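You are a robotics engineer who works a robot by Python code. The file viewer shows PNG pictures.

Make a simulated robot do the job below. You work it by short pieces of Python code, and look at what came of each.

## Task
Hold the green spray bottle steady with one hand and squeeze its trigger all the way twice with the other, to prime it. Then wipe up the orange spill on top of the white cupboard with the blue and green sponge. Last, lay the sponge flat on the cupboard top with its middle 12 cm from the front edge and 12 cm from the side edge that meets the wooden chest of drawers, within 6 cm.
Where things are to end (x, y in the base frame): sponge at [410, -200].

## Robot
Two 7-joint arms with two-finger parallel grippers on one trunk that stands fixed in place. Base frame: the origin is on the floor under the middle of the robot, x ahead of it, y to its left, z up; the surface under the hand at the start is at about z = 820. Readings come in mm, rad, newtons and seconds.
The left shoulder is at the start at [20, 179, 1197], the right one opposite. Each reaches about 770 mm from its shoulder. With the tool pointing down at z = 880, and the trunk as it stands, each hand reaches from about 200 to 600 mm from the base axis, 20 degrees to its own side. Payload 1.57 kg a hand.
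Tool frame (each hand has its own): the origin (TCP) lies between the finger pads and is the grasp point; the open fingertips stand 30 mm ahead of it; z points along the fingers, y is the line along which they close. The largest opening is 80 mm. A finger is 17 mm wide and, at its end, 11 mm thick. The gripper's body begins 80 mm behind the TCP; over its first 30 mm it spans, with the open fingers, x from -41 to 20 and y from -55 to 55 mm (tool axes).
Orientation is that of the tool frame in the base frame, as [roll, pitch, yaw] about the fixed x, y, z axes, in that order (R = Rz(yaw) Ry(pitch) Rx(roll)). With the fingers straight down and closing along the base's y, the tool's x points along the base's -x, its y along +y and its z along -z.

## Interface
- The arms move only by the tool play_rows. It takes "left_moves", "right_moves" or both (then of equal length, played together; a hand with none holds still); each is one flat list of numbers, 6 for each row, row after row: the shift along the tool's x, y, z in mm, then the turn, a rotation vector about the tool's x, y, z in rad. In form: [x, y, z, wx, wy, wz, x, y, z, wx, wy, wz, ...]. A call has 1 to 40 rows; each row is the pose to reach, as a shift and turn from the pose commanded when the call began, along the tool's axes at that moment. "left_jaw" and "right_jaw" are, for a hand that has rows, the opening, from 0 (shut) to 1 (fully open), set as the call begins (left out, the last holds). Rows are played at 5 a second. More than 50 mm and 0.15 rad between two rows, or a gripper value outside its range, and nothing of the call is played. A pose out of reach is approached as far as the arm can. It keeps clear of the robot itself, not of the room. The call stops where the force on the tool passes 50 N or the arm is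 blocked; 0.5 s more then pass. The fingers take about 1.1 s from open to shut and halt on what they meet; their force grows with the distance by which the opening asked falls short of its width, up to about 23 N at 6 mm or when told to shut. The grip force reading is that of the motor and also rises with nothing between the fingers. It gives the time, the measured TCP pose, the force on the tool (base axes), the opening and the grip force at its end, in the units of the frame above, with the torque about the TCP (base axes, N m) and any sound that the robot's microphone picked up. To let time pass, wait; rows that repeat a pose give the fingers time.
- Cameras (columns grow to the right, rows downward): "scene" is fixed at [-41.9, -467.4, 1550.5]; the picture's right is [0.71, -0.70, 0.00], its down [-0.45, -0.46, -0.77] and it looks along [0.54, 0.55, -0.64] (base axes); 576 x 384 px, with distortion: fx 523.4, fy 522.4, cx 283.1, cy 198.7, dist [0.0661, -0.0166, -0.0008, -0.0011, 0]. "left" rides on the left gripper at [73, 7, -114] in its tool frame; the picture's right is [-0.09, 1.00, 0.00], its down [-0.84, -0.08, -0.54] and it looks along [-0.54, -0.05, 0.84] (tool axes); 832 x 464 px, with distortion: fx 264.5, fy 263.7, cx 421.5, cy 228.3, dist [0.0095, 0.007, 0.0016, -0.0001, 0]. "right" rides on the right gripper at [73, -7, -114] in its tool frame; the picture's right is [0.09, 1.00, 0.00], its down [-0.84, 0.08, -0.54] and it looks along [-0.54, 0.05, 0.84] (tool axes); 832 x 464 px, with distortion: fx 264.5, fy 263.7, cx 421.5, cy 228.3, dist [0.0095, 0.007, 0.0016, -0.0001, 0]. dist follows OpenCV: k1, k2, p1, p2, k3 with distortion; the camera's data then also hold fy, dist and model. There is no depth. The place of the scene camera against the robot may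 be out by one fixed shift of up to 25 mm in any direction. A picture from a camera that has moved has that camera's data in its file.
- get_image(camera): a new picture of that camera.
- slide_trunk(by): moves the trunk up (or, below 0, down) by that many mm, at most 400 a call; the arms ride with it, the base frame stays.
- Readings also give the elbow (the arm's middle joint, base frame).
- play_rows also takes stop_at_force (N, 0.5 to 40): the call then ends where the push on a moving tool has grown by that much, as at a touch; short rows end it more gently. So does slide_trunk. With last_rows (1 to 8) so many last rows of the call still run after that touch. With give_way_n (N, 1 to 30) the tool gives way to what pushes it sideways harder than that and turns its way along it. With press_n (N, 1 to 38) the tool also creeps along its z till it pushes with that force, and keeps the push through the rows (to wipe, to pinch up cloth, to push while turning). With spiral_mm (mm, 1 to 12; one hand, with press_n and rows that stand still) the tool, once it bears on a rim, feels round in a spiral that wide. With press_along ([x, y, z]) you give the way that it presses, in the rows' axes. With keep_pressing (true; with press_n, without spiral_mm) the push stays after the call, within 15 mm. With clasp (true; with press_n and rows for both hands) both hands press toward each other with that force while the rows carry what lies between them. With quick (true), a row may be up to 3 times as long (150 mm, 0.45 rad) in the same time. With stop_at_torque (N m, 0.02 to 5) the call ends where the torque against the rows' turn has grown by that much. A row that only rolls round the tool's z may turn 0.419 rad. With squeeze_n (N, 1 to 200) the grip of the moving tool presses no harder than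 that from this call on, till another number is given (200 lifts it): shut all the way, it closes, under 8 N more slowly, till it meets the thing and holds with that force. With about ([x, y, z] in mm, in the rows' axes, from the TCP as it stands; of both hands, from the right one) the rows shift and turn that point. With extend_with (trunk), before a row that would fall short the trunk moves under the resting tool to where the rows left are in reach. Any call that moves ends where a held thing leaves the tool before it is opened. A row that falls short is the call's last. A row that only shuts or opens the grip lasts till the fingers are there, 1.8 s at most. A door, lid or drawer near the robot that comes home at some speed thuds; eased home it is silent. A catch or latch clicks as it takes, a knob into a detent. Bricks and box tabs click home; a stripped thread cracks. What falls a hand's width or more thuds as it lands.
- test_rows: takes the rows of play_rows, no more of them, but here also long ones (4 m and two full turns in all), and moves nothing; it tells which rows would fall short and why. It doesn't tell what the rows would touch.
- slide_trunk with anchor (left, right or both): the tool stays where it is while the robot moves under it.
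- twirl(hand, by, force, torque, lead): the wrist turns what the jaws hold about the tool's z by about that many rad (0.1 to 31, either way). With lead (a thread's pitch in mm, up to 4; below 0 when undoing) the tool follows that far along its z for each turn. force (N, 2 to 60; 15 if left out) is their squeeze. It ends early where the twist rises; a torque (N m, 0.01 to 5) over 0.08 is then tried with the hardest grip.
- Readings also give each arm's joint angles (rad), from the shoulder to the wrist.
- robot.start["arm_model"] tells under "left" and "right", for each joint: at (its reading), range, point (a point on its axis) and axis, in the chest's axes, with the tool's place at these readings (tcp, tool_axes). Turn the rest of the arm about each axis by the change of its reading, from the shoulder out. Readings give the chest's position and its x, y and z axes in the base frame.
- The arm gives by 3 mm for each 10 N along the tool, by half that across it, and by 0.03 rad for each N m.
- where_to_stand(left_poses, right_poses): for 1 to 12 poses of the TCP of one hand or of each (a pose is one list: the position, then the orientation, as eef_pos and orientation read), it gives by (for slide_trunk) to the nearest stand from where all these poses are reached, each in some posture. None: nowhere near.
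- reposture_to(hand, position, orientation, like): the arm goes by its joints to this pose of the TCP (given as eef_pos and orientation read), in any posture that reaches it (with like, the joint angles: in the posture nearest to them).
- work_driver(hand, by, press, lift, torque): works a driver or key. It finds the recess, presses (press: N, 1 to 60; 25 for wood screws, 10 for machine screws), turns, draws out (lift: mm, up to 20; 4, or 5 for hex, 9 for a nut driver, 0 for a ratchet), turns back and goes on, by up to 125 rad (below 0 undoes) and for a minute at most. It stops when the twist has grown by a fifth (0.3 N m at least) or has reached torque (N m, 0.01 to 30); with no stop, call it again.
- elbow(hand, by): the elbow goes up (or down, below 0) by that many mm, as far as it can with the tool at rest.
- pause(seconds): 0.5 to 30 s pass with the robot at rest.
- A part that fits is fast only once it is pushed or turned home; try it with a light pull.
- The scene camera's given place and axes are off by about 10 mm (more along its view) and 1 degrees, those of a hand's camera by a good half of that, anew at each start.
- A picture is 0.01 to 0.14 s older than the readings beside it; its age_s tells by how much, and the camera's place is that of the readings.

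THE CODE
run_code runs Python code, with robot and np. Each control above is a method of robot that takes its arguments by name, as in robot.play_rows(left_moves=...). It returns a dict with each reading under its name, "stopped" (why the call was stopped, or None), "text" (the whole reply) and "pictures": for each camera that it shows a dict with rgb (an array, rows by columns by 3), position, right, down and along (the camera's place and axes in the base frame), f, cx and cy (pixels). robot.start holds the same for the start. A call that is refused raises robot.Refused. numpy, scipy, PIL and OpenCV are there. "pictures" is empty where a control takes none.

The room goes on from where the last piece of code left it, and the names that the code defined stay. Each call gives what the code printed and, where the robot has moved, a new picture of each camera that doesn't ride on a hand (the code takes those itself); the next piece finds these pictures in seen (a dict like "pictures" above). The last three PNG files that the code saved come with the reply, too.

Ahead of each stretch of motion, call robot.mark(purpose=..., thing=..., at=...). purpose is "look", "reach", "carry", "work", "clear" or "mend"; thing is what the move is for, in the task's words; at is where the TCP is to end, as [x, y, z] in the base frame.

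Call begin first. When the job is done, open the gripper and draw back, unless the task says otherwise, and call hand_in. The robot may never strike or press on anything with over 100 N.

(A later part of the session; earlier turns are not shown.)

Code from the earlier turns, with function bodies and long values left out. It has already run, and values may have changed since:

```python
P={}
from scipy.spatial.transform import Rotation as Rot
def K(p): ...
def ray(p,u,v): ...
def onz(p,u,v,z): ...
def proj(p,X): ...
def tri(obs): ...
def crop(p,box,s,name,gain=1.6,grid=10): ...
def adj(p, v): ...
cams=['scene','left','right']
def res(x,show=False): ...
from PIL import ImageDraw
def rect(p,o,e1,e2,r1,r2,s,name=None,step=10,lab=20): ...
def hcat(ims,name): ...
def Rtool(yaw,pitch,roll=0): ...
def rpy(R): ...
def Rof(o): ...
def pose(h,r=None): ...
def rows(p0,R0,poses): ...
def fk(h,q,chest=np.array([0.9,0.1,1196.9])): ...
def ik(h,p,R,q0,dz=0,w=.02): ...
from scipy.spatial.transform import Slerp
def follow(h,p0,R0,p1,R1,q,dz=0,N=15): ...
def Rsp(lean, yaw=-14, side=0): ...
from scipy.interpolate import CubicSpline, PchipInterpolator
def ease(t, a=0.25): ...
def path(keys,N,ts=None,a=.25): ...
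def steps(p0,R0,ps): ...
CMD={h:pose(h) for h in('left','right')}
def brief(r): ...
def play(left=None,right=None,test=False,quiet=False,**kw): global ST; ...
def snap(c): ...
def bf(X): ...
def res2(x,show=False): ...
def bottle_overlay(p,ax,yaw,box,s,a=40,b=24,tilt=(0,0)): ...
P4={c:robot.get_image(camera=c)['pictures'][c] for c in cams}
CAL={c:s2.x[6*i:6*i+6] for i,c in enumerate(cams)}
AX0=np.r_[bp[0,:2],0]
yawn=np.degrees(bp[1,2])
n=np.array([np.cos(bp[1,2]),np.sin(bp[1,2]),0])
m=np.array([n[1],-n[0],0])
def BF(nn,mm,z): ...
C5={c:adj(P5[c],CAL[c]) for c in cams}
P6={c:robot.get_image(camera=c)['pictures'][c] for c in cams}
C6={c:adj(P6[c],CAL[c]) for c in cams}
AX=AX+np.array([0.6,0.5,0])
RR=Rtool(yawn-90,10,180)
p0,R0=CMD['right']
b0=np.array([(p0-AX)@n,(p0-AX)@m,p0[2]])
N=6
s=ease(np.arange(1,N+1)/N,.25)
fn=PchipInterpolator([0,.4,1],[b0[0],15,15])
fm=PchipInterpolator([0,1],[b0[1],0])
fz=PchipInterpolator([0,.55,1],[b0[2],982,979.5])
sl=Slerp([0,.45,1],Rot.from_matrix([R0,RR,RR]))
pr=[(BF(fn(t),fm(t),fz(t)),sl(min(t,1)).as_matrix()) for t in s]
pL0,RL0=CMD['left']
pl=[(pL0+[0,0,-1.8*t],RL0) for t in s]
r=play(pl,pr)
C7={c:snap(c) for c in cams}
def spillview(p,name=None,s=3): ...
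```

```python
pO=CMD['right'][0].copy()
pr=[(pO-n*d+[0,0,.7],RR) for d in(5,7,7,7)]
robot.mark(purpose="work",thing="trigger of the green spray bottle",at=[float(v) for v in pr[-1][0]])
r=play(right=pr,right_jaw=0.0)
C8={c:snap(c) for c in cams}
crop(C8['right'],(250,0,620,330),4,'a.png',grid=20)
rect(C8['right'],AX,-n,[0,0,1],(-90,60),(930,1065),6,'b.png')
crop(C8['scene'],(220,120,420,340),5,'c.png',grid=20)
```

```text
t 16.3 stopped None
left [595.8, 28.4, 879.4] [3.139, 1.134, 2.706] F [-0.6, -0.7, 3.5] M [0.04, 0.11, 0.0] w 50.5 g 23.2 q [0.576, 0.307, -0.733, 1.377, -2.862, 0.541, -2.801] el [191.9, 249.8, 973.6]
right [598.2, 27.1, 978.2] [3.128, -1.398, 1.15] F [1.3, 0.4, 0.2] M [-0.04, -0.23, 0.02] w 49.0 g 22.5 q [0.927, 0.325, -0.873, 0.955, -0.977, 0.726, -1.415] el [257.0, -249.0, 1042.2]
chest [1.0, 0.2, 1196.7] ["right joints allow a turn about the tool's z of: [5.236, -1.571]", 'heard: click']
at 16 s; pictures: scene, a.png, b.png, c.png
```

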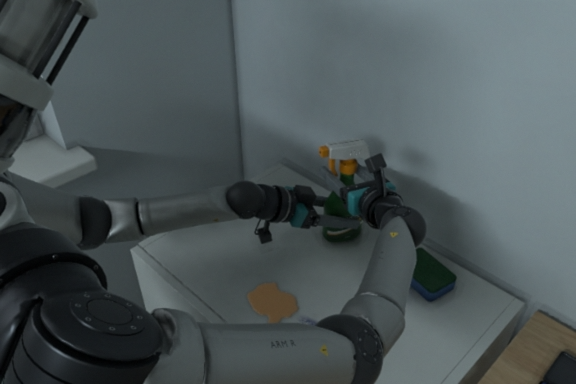

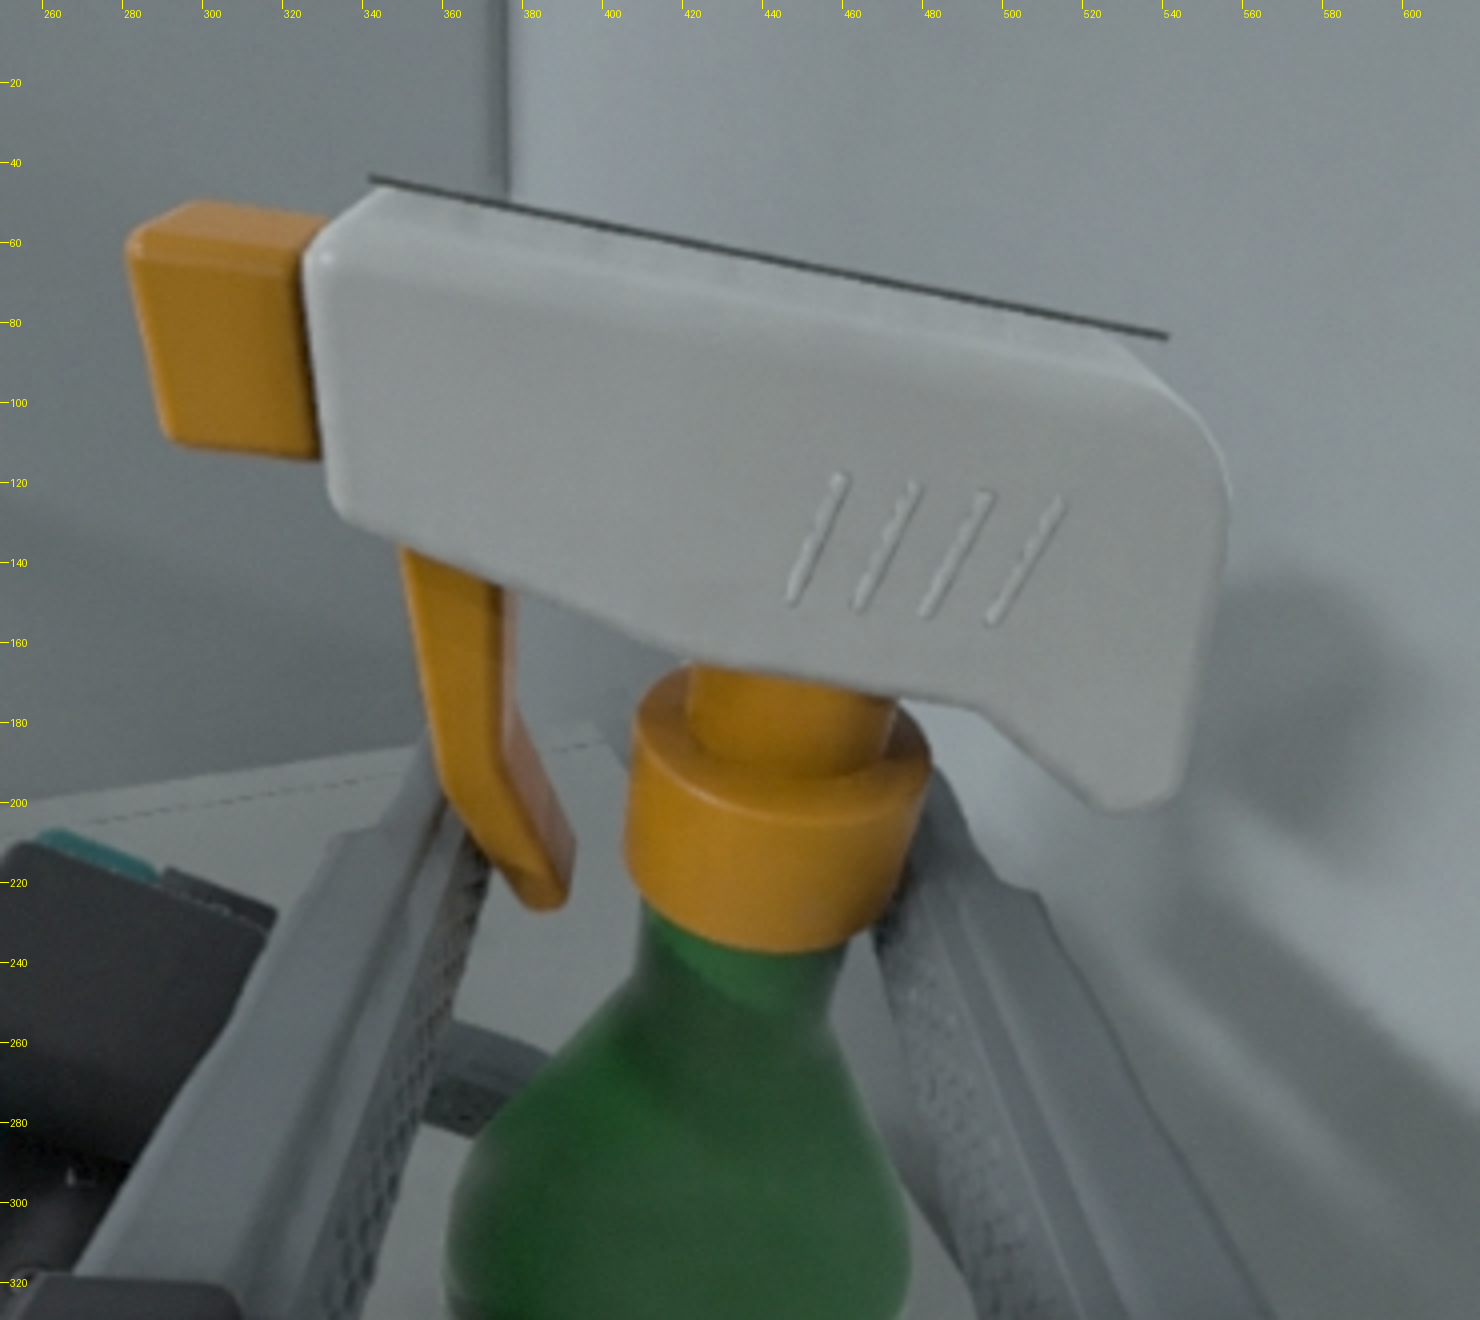

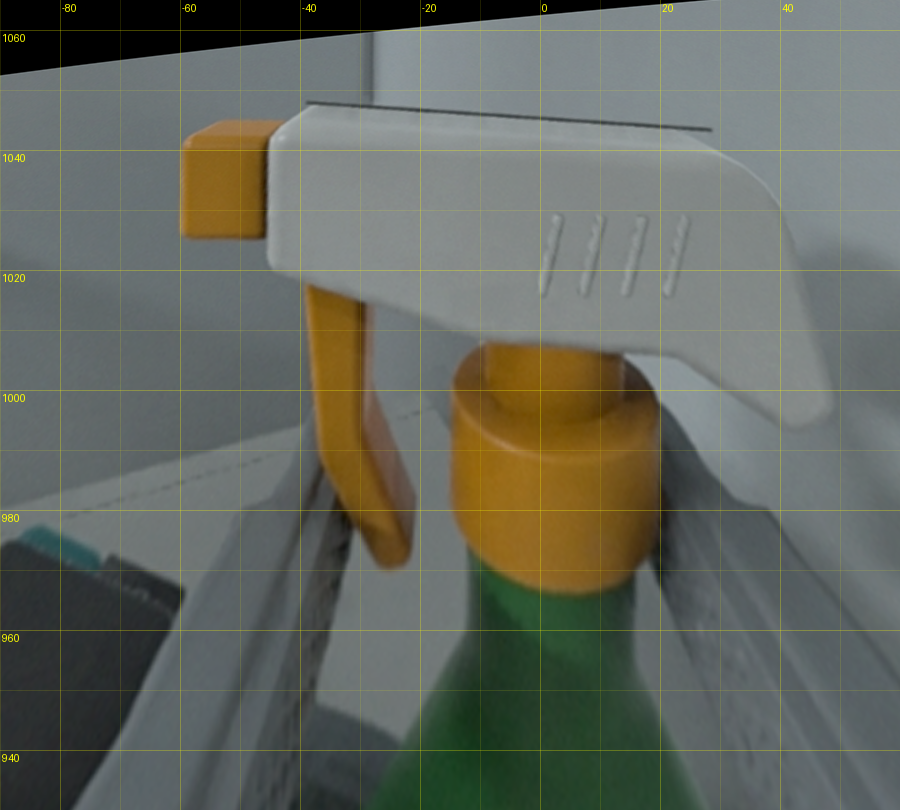

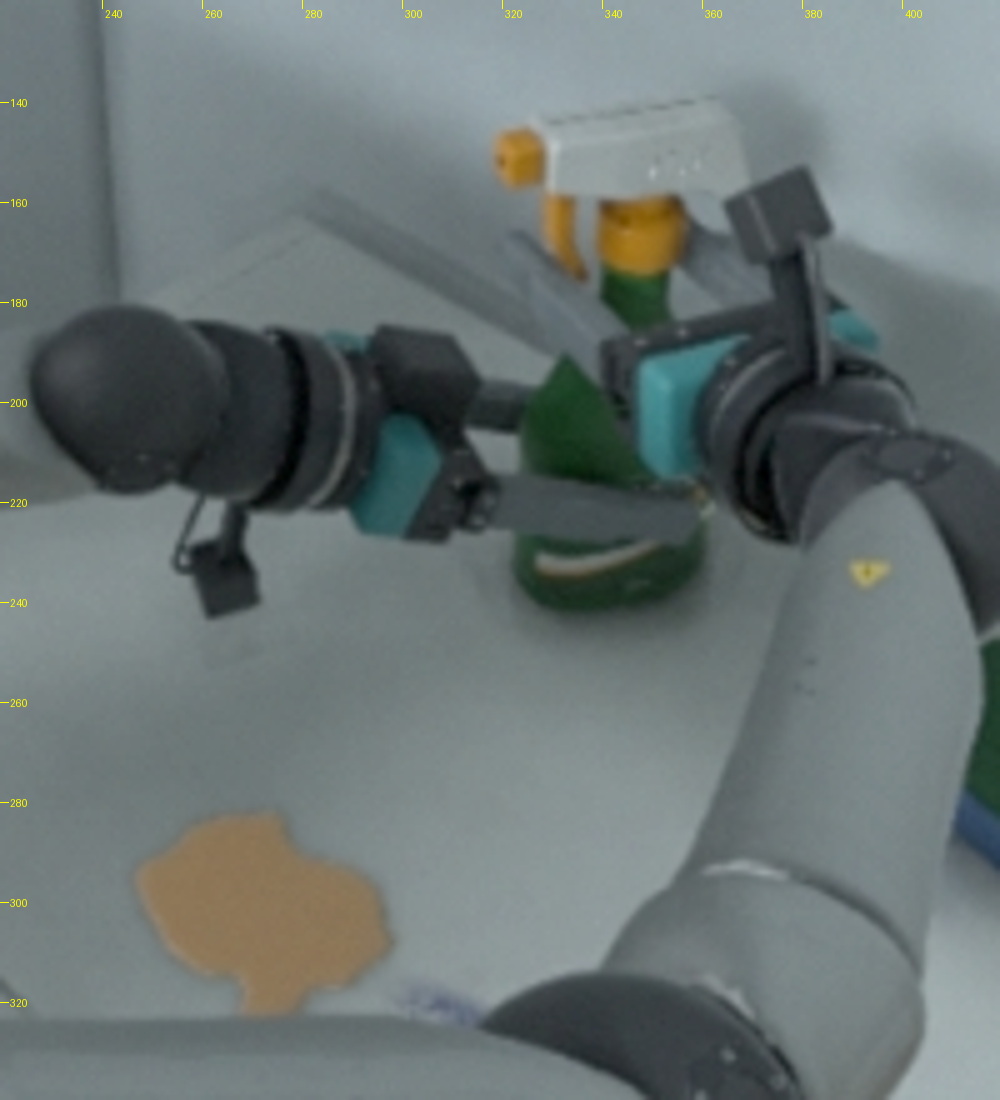

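```python
pr=[(pO-n*d+[0,0,.7],RR) for d in(1,0)]
robot.mark(purpose="work",thing="trigger of the green spray bottle",at=[float(v) for v in pr[-1][0]])
r=play(right=pr,right_jaw=0.92)
C9={c:snap(c) for c in cams}
hcat([rect(c['right'],AX,-n,[0,0,1],(-70,50),(950,1055),6) for c in(C7,C9)],'b.png')
crop(C9['scene'],(220,120,420,340),5,'c.png',grid=20)
```

```text
t 17.6 stopped None
left [595.4, 28.9, 879.6] [3.138, 1.14, 2.708] F [-0.9, 0.3, 2.0] M [-0.04, -0.13, 0.07] w 50.5 g 22.5 q [0.571, 0.307, -0.73, 1.377, -2.869, 0.532, -2.8] el [190.2, 250.9, 966.9]
right [589.4, 29.1, 978.1] [3.128, -1.396, 1.15] F [0.1, 0.4, 0.1] M [0.02, 0.01, 0.0] w 73.3 g 0.1 q [0.911, 0.346, -0.885, 1.014, -0.988, 0.696, -1.386] el [253.8, -257.6, 1036.9]
chest [0.6, 0.2, 1196.7] ["right joints allow a turn about the tool's z of: [5.236, -1.745]"]
at 18 s; pictures: scene, b.png, c.png
```

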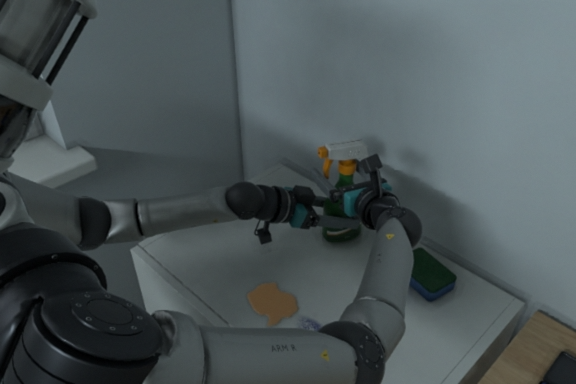

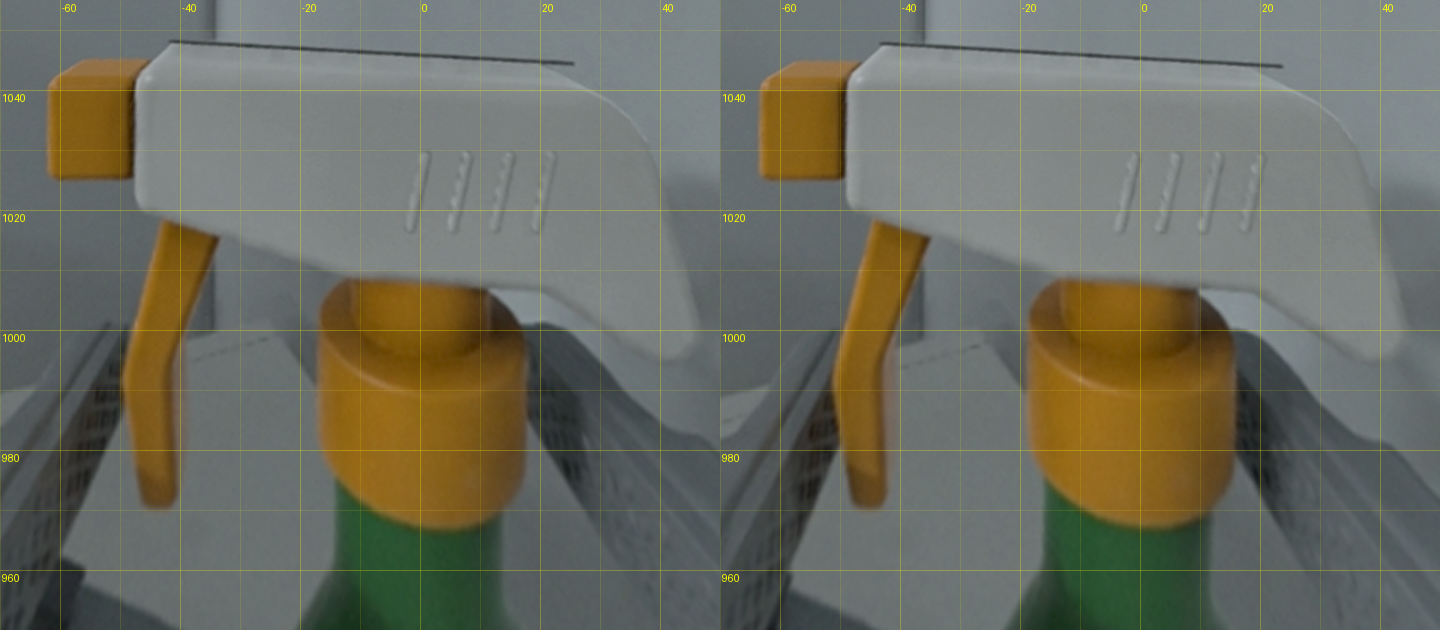

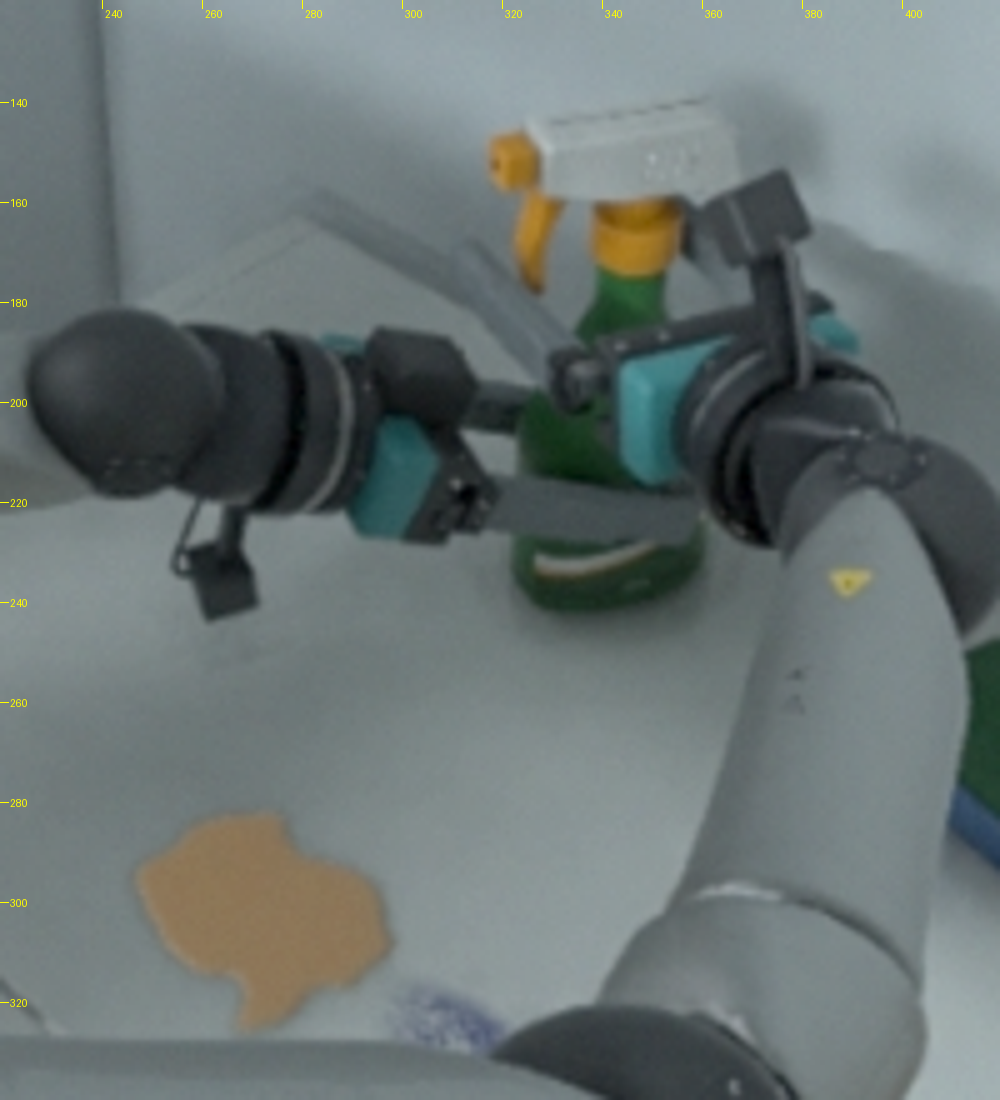

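```python
pr=[(pO-n*d+[0,0,.7],RR) for d in(4.5,5.5,5.5,5.5)]
robot.mark(purpose="work",thing="trigger of the green spray bottle",at=[float(v) for v in pr[-1][0]])
r=play(right=pr,right_jaw=0.0)
C10={c:snap(c) for c in cams}
hcat([rect(c['right'],AX,-n,[0,0,1],(-70,50),(950,1055),6) for c in(C8,C10)],'b.png')
spillview(C10['scene'],'c.png')
rect(C10['scene'],[0,0,847],[0,-1,0],[1,0,0],(80,260),(540,700),5,'a.png')
```

```text
t 18.8 stopped None
left [595.4, 28.8, 879.7] [3.141, 1.14, 2.71] F [-2.1, 1.0, 2.9] M [-0.04, -0.09, -0.06] w 50.5 g 22.6 q [0.572, 0.309, -0.731, 1.379, -2.866, 0.534, -2.8] el [190.1, 250.3, 969.6]
right [596.5, 27.4, 976.1] [3.096, -1.394, 1.182] F [2.8, -0.9, 0.2] M [-0.08, -0.35, 0.02] w 48.6 g 22.6 q [0.923, 0.33, -0.878, 0.972, -0.984, 0.714, -1.41] el [256.2, -255.2, 1041.6]
chest [1.0, 0.1, 1196.7] ["right joints allow a turn about the tool's z of: [5.236, -1.571]", 'heard: click']
at 19 s; pictures: scene, b.png, c.png, a.png
```

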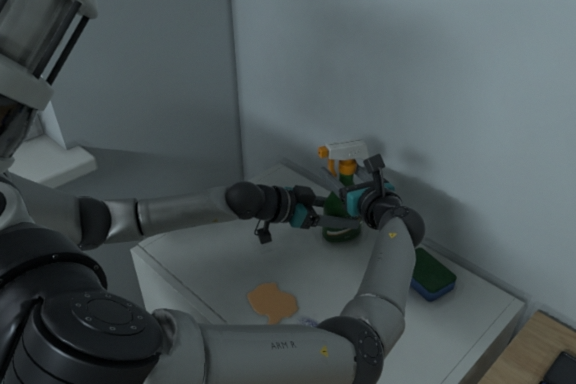

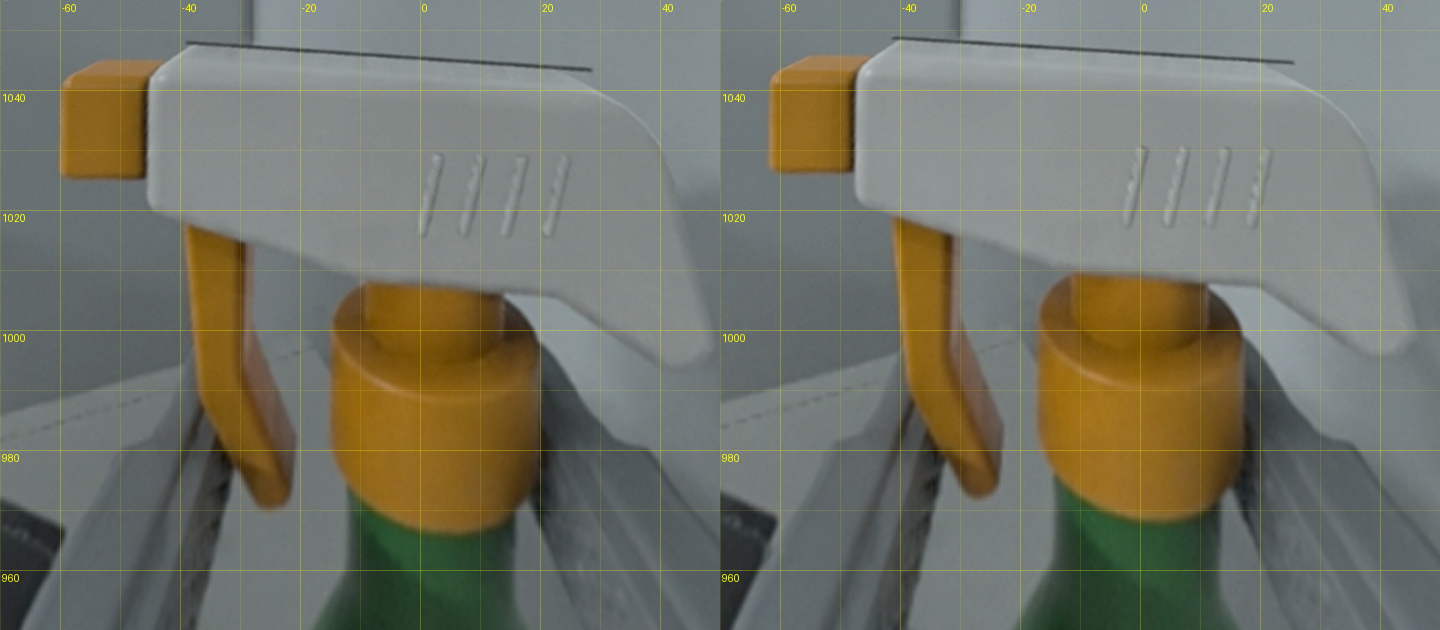

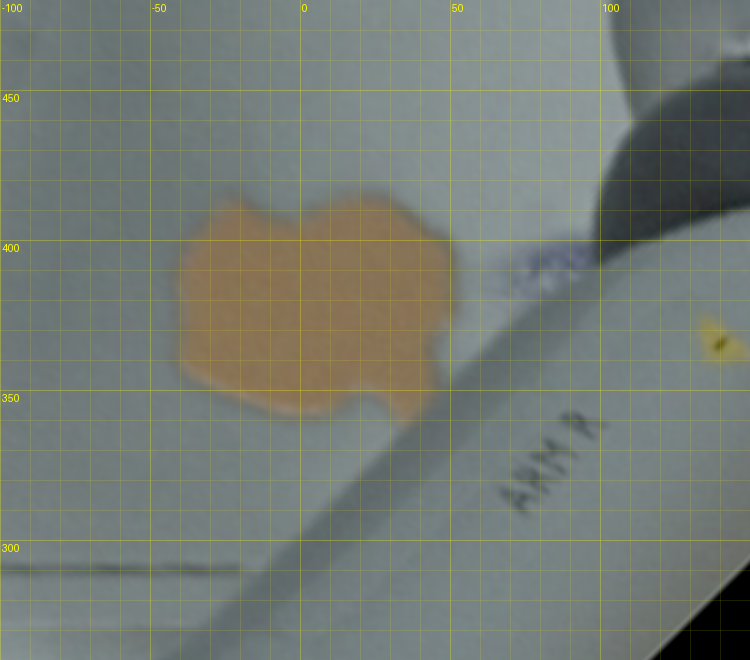

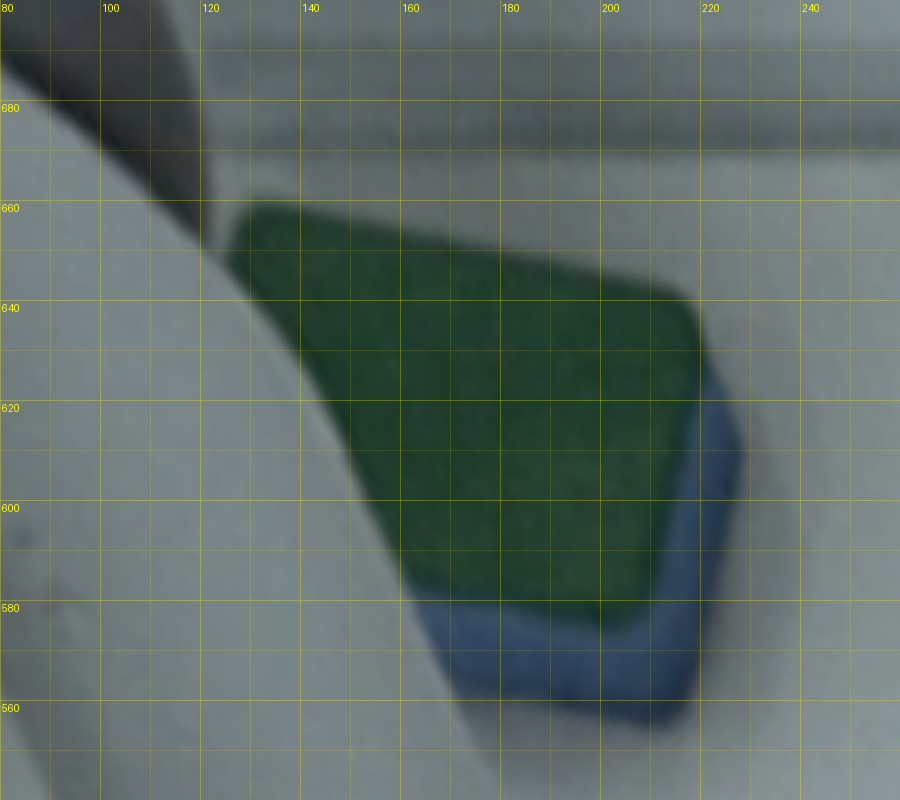

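```python
S0,L0,R0_=[adj(P[c],CAL[c]) for c in cams]
SP=np.array([617.5,-167,0.]);spy=-12.5
def sp_overlay(p,c,yaw,box,s,L=97,W=68,z0=820,z1=847.5):
    im=crop(p,box,s,None,grid=20);d=ImageDraw.Draw(im)
    a=np.array([np.cos(np.radians(yaw)),np.sin(np.radians(yaw)),0]);b=np.array([-a[1],a[0],0])
    for z in(z0,z1):
        X=[c+a*sx*W/2+b*sy*L/2+[0,0,z] for sx,sy in((1,1),(1,-1),(-1,-1),(-1,1),(1,1))]
        uv=(proj(p,X)-box[:2]+.5)*s;d.line([tuple(v) for v in uv],fill=(255,0,0))
    return im
hcat([sp_overlay(S0,SP,spy,(385,235,470,310),7),sp_overlay(L0,SP,spy,(210,215,305,285),7),sp_overlay(adj(P4['left'],CAL['left']),SP,spy,(250,135,370,200),6)],'a.png')
# right: open, draw out sideways
pW=BF(15,-72,990)
pr1=[(pO-n*1+[0,0,.7],RR),(pO+[0,0,.7],RR)]+path([(pO+[0,0,.7],RR),(pW,RR)],4,a=.3)
RS=Rsp(12,spy);hov=SP+[0,0,834]-30*RS[:,2]+[0,0,120]
pr2=path([(pW,RR),(hov,RS)],15)
RLp=Rtool(-15,78);parkL=np.array([425,225,1075.])
pL0,RL0=CMD['left']
pl2=[(pL0,RL0)]*2+path([(pL0,RL0),(BF(95,0,890),Rtool(yawn-180,27)),(parkL,RLp)],13,ts=[0,.33,1],a=.2)
print(steps(*CMD['right'],pr1),steps(pW,RR,pr2),steps(pL0,RL0,pl2),hov)
for (p,R),(p2,R2) in zip(pl2,pr2): print('L',bf(p+R@[0,40,30]),bf(p+R@[0,-40,30]),'cam',(p+R@[73,7,-114]).round(),'R',bf(p2+R2@[0,50,30]),bf(p2+R2@[0,-50,30]),(p2+R2@[0,50,30]).round(),'cam',bf(p2+R2@[73,-7,-114]))
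play(pl2,test=True);play(right=pr1+pr2,test=True)
```

```text
(np.float64(25.518863932064445), 8.425194435469474e-17) (np.float64(12.459625380246145), 0.12449283452736234) (np.float64(45.17934803902235), 0.1299074876437016) [ 611.41  -165.65   983.344]
L [-17.  40. 864.] [-17. -40. 864.] cam [478.  92. 859.] R [-36. -44. 984.] [ 64. -44. 984.] [620. -30. 984.] cam [  21. -171. 1083.]
L [-17.  40. 864.] [-17. -40. 864.] cam [478.  92. 859.] R [-40. -47. 983.] [ 60. -48. 982.] [622. -35. 983.] cam [  19. -170. 1087.]
L [-12.  39. 864.] [-12. -41. 864.] cam [473.  93. 859.] R [-46. -54. 982.] [ 54. -54. 978.] [625. -44. 982.] cam [  14. -168. 1094.]
L [  3.  37. 865.] [  3. -43. 865.] cam [458.  97. 861.] R [-54. -63. 979.] [ 46. -64. 973.] [629. -55. 979.] cam [   9. -164. 1102.]
L [ 27.  36. 867.] [ 27. -44. 867.] cam [436. 106. 865.] R [-63. -72. 977.] [ 36. -75. 968.] [633. -68. 977.] cam [   3. -158. 1109.]
L [ 52.  37. 872.] [ 52. -43. 872.] cam [414. 117. 871.] R [-72. -83. 974.] [ 27. -87. 963.] [637. -81. 974.] cam [  -2. -152. 1114.]
L [ 75.  42. 877.] [ 74. -38. 878.] cam [395. 130. 883.] R [-82. -93. 972.] [ 17. -99. 959.] [641. -94. 972.] cam [  -8. -145. 1118.]
L [100.  49. 885.] [ 97. -31. 886.] cam [376. 143. 912.] R [ -91. -103.  970.] [   8. -111.  955.] [ 645. -107.  970.] cam [ -13. -138. 1119.]
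L [126.  60. 900.] [121. -20. 902.] cam [361. 158. 947.] R [-100. -114.  969.] [  -2. -124.  952.] [ 649. -121.  969.] cam [ -18. -131. 1118.]
L [152.  73. 922.] [146.  -7. 923.] cam [349. 176. 988.] R [-109. -125.  967.] [ -12. -137.  949.] [ 653. -135.  967.] cam [ -23. -124. 1115.]
L [179.  89. 949.] [170.  10. 950.] cam [ 340.  195. 1033.] R [-119. -135.  966.] [ -22. -150.  946.] [ 657. -148.  966.] cam [ -28. -117. 1110.]
L [205. 108. 981.] [195.  29. 982.] cam [ 335.  216. 1082.] R [-127. -145.  965.] [ -31. -163.  945.] [ 660. -161.  965.] cam [ -33. -111. 1104.]
L [ 229.  128. 1015.] [ 217.   49. 1016.] cam [ 334.  237. 1130.] R [-134. -153.  965.] [ -38. -172.  944.] [ 663. -170.  965.] cam [ -37. -108. 1098.]
L [ 244.  142. 1038.] [ 231.   63. 1038.] cam [ 334.  252. 1161.] R [-137. -157.  964.] [ -42. -177.  944.] [ 665. -176.  964.] cam [ -39. -106. 1095.]
L [ 249.  147. 1046.] [ 235.   68. 1046.] cam [ 335.  256. 1171.] R [-139. -158.  964.] [ -43. -179.  944.] [ 665. -178.  964.] cam [ -39. -105. 1093.]
[array([45.179,  0.13 ])] every row is in reach
[array([25.519,  0.124])] every row is in reach
at 19 s; pictures: scene, a.png
```

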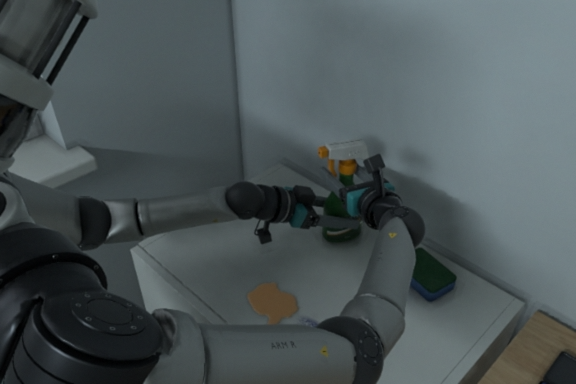

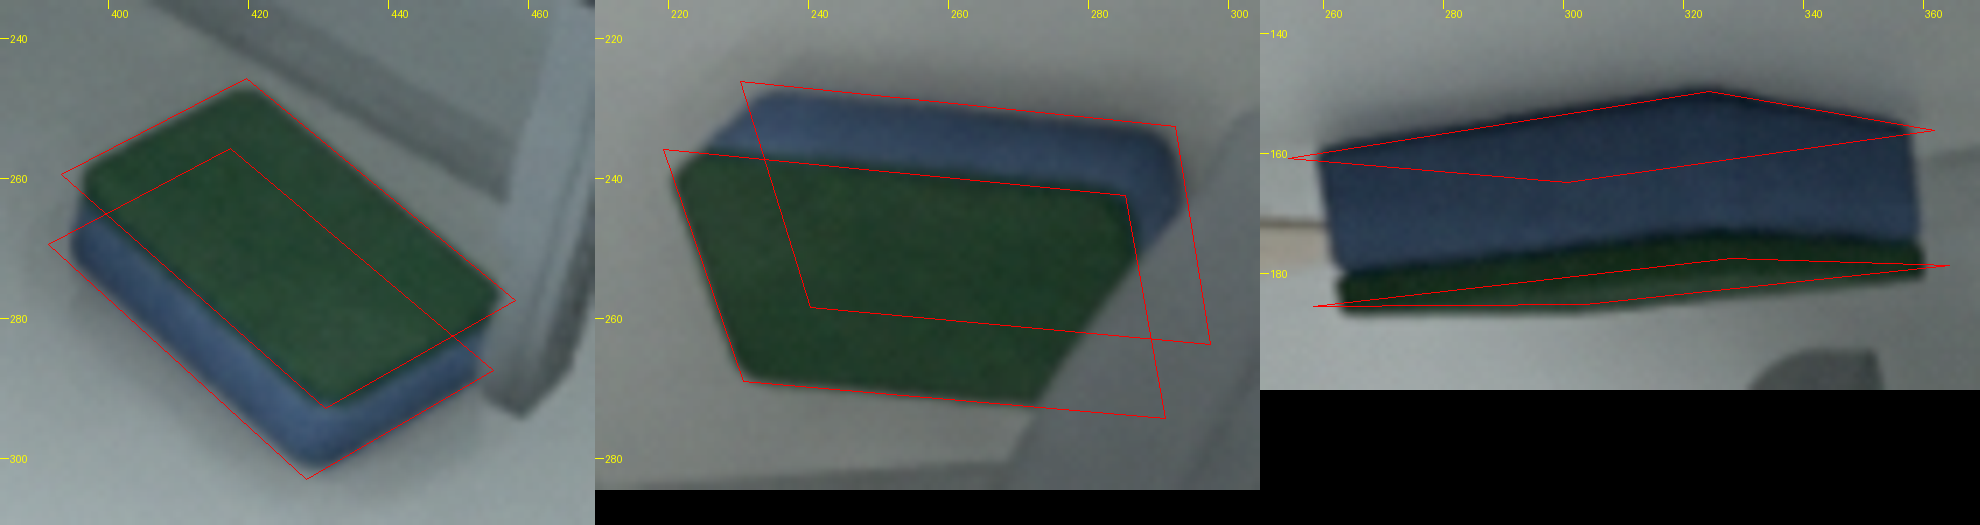

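```python
robot.mark(purpose="clear",thing="trigger of the green spray bottle",at=[float(v) for v in pW])
r=play(right=pr1,right_jaw=1.0)
if r['stopped'] is None and r['right_width']>78:
    robot.mark(purpose="reach",thing="blue and green sponge",at=[float(v) for v in hov])
    r=play(pl2,pr2,left_jaw=1.0)
P11={c:robot.get_image(camera=c)['pictures'][c] for c in cams};C11={c:adj(P11[c],CAL[c]) for c in cams}
SP=np.array([618.5,-167,0.])
sp_overlay(C11['right'],SP,spy,(0,0,832,464),2,95,65,820,849.5).save('a.png')
crop(C11['left'],(0,0,832,464),2,'b.png',grid=50)
hcat([spillview(C11['scene']),spillview(C11['left'])],'c.png')
```

```text
t 20.5 stopped None
left [595.4, 28.8, 879.6] [3.137, 1.139, 2.706] F [-1.3, 0.9, 2.5] M [-0.04, -0.14, 0.01] w 50.5 g 23.1 q [0.572, 0.307, -0.73, 1.377, -2.869, 0.532, -2.8] el [191.0, 248.3, 970.6]
right [560.8, -35.8, 989.9] [3.138, -1.395, 1.136] F [0.3, -0.2, -0.3] M [0.03, -0.06, -0.01] w 79.9 g 0.2 q [0.824, 0.571, -0.845, 1.258, -0.958, 0.712, -1.321] el [220.6, -318.7, 1037.4]
chest [0.6, 0.2, 1196.7] ["right joints allow a turn about the tool's z of: [5.411, -1.745]"]
t 24.8 stopped None
left [423.8, 225.7, 1076.0] [3.14, 0.211, 2.881] F [0.4, 1.2, 0.3] M [-0.01, 0.03, 0.03] w 80.2 g 0.0 q [1.237, 0.929, -0.84, 1.887, -1.758, 1.89, -2.583] el [207.6, 401.1, 1157.0]
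right [610.7, -166.2, 982.6] [2.933, -0.002, 1.351] F [-0.6, -0.4, 0.5] M [0.0, 0.02, -0.02] w 79.9 g 0.1 q [1.546, 0.274, -1.559, 0.654, -1.707, 1.382, -0.958] el [306.5, -230.8, 1192.8]
chest [0.4, 0.3, 1198.2] ["left joints allow a turn about the tool's z of: [0.349, -5.585]", "right joints allow a turn about the tool's z of: [4.014, -1.92]"]
at 25 s; pictures: scene, a.png, b.png, c.png
```

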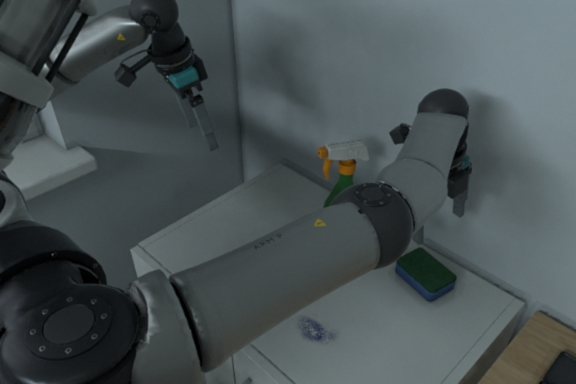

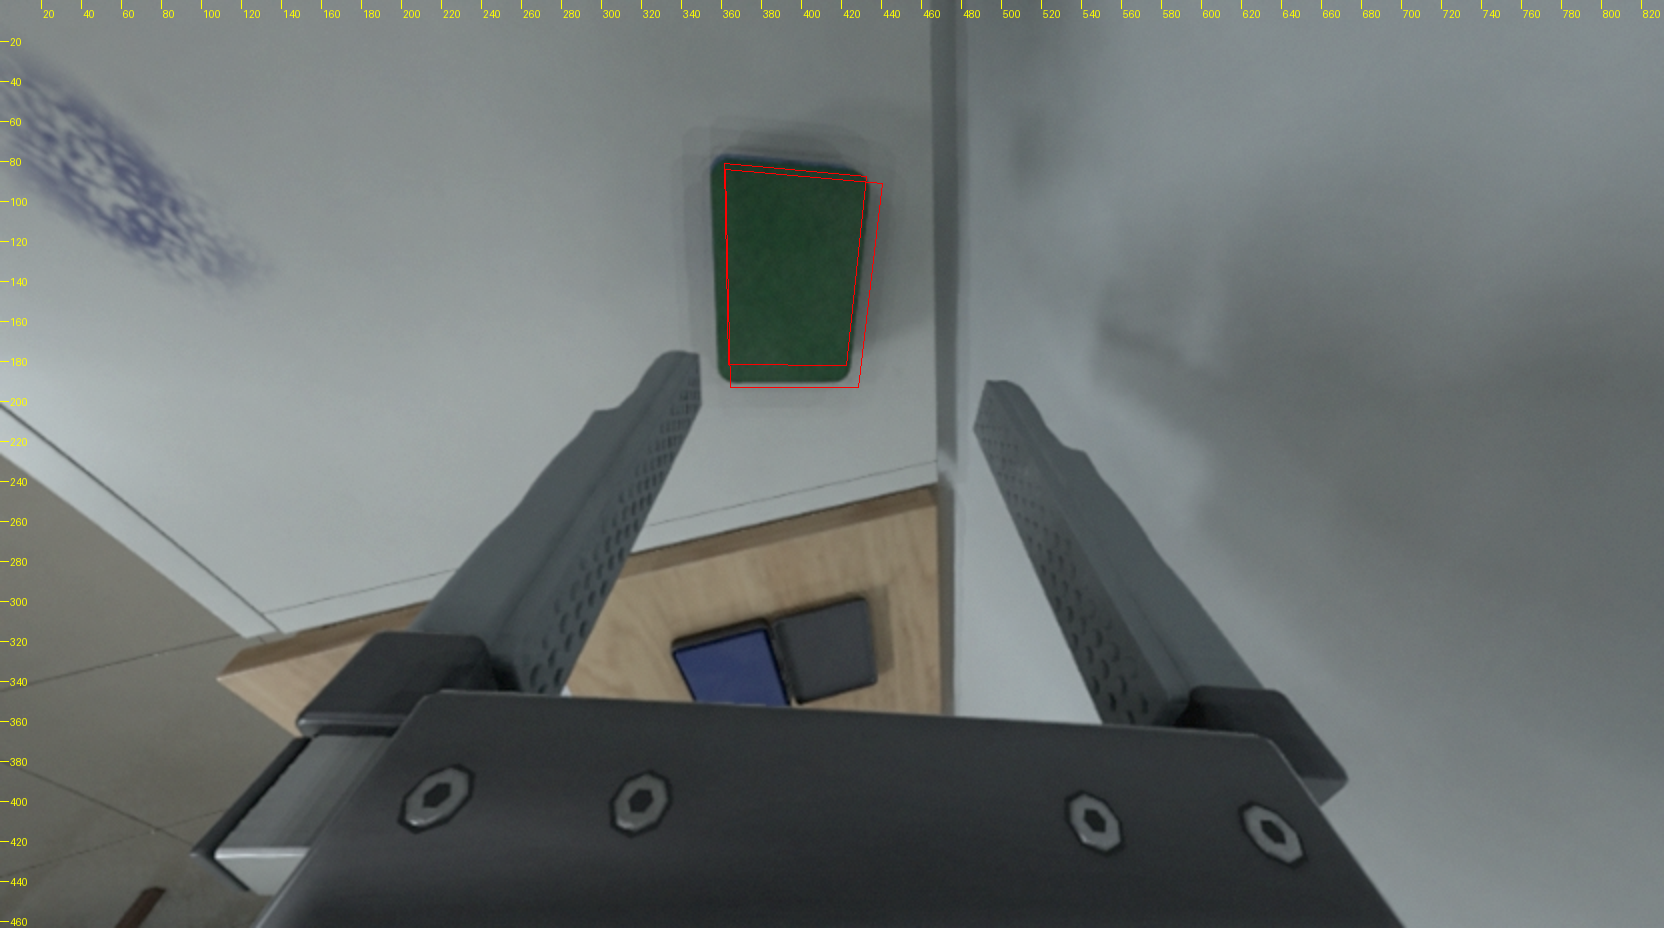

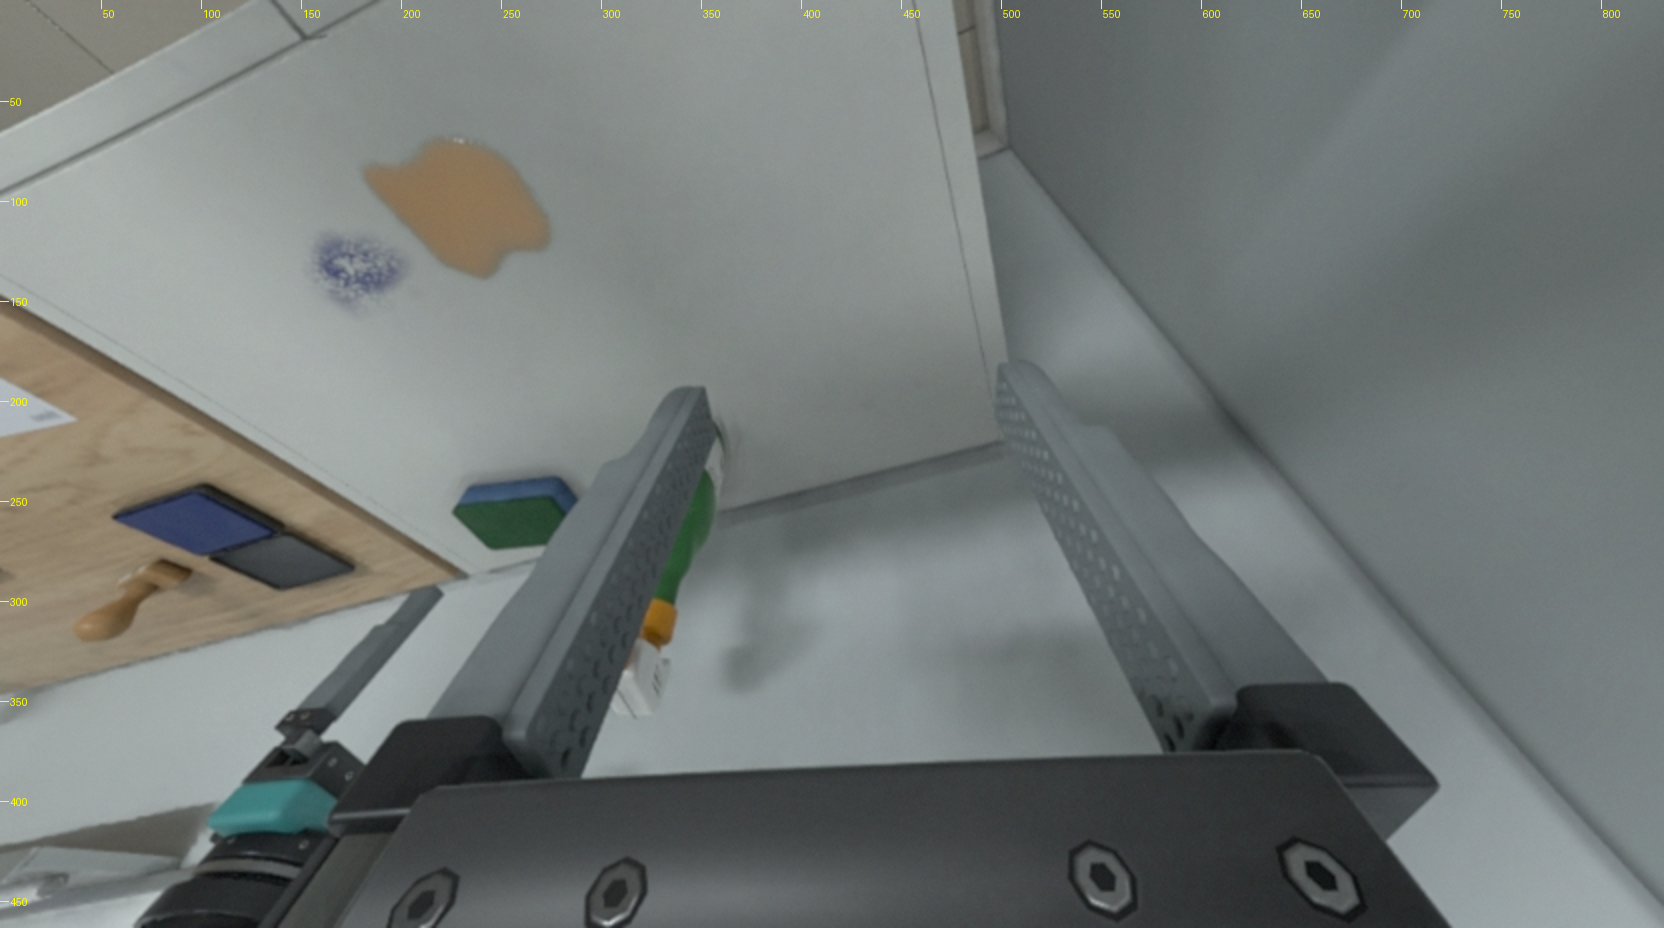

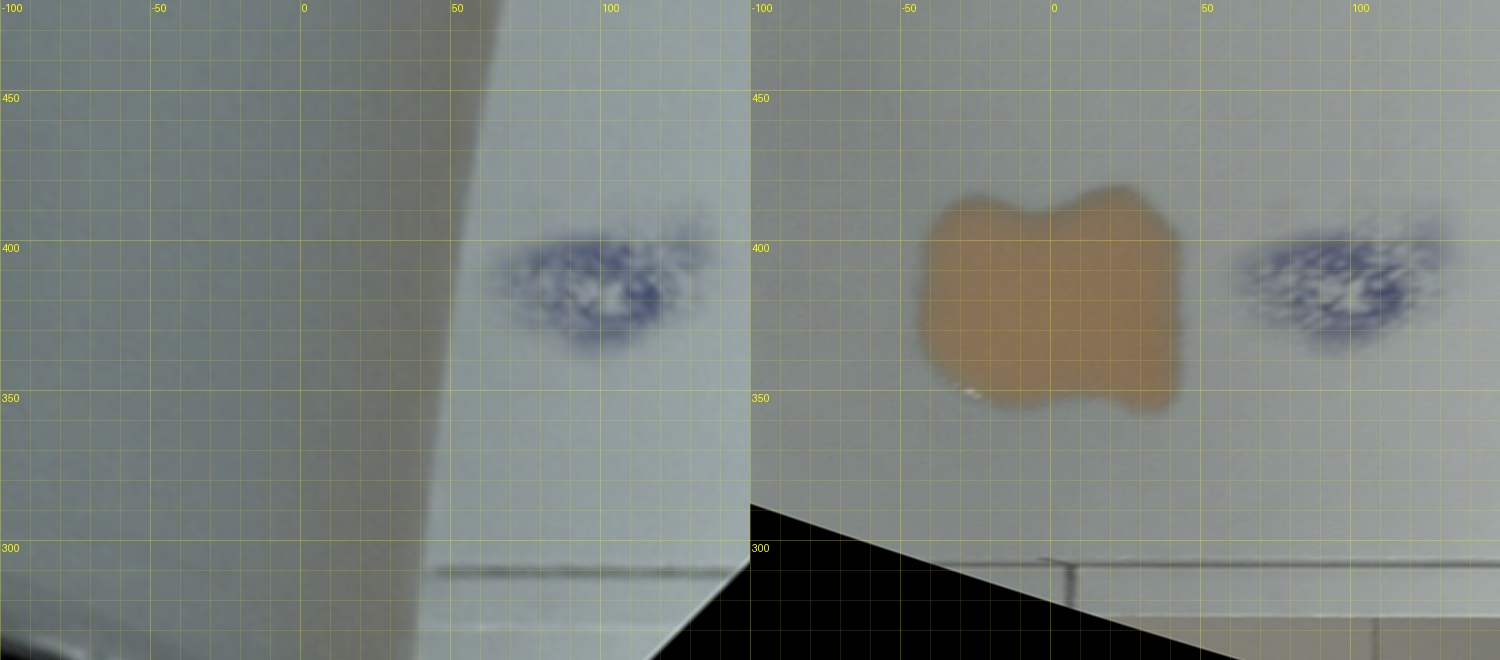

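```python
P12={c:robot.get_image(camera=c)['pictures'][c] for c in cams};C12={c:adj(P12[c],CAL[c]) for c in cams}
rect(C12['right'],[0,0,820],[0,-1,0],[1,0,0],(50,360),(260,730),3,'a.png',lab=50)
hcat([rect(C12[c],[0,0,849.5],[0,-1,0],[1,0,0],(100,240),(550,690),4) for c in cams],'b.png')
crop(P12['right'],(340,60,500,260),6,'c.png')
```

```text
at 25 s; pictures: a.png, b.png, c.png
```

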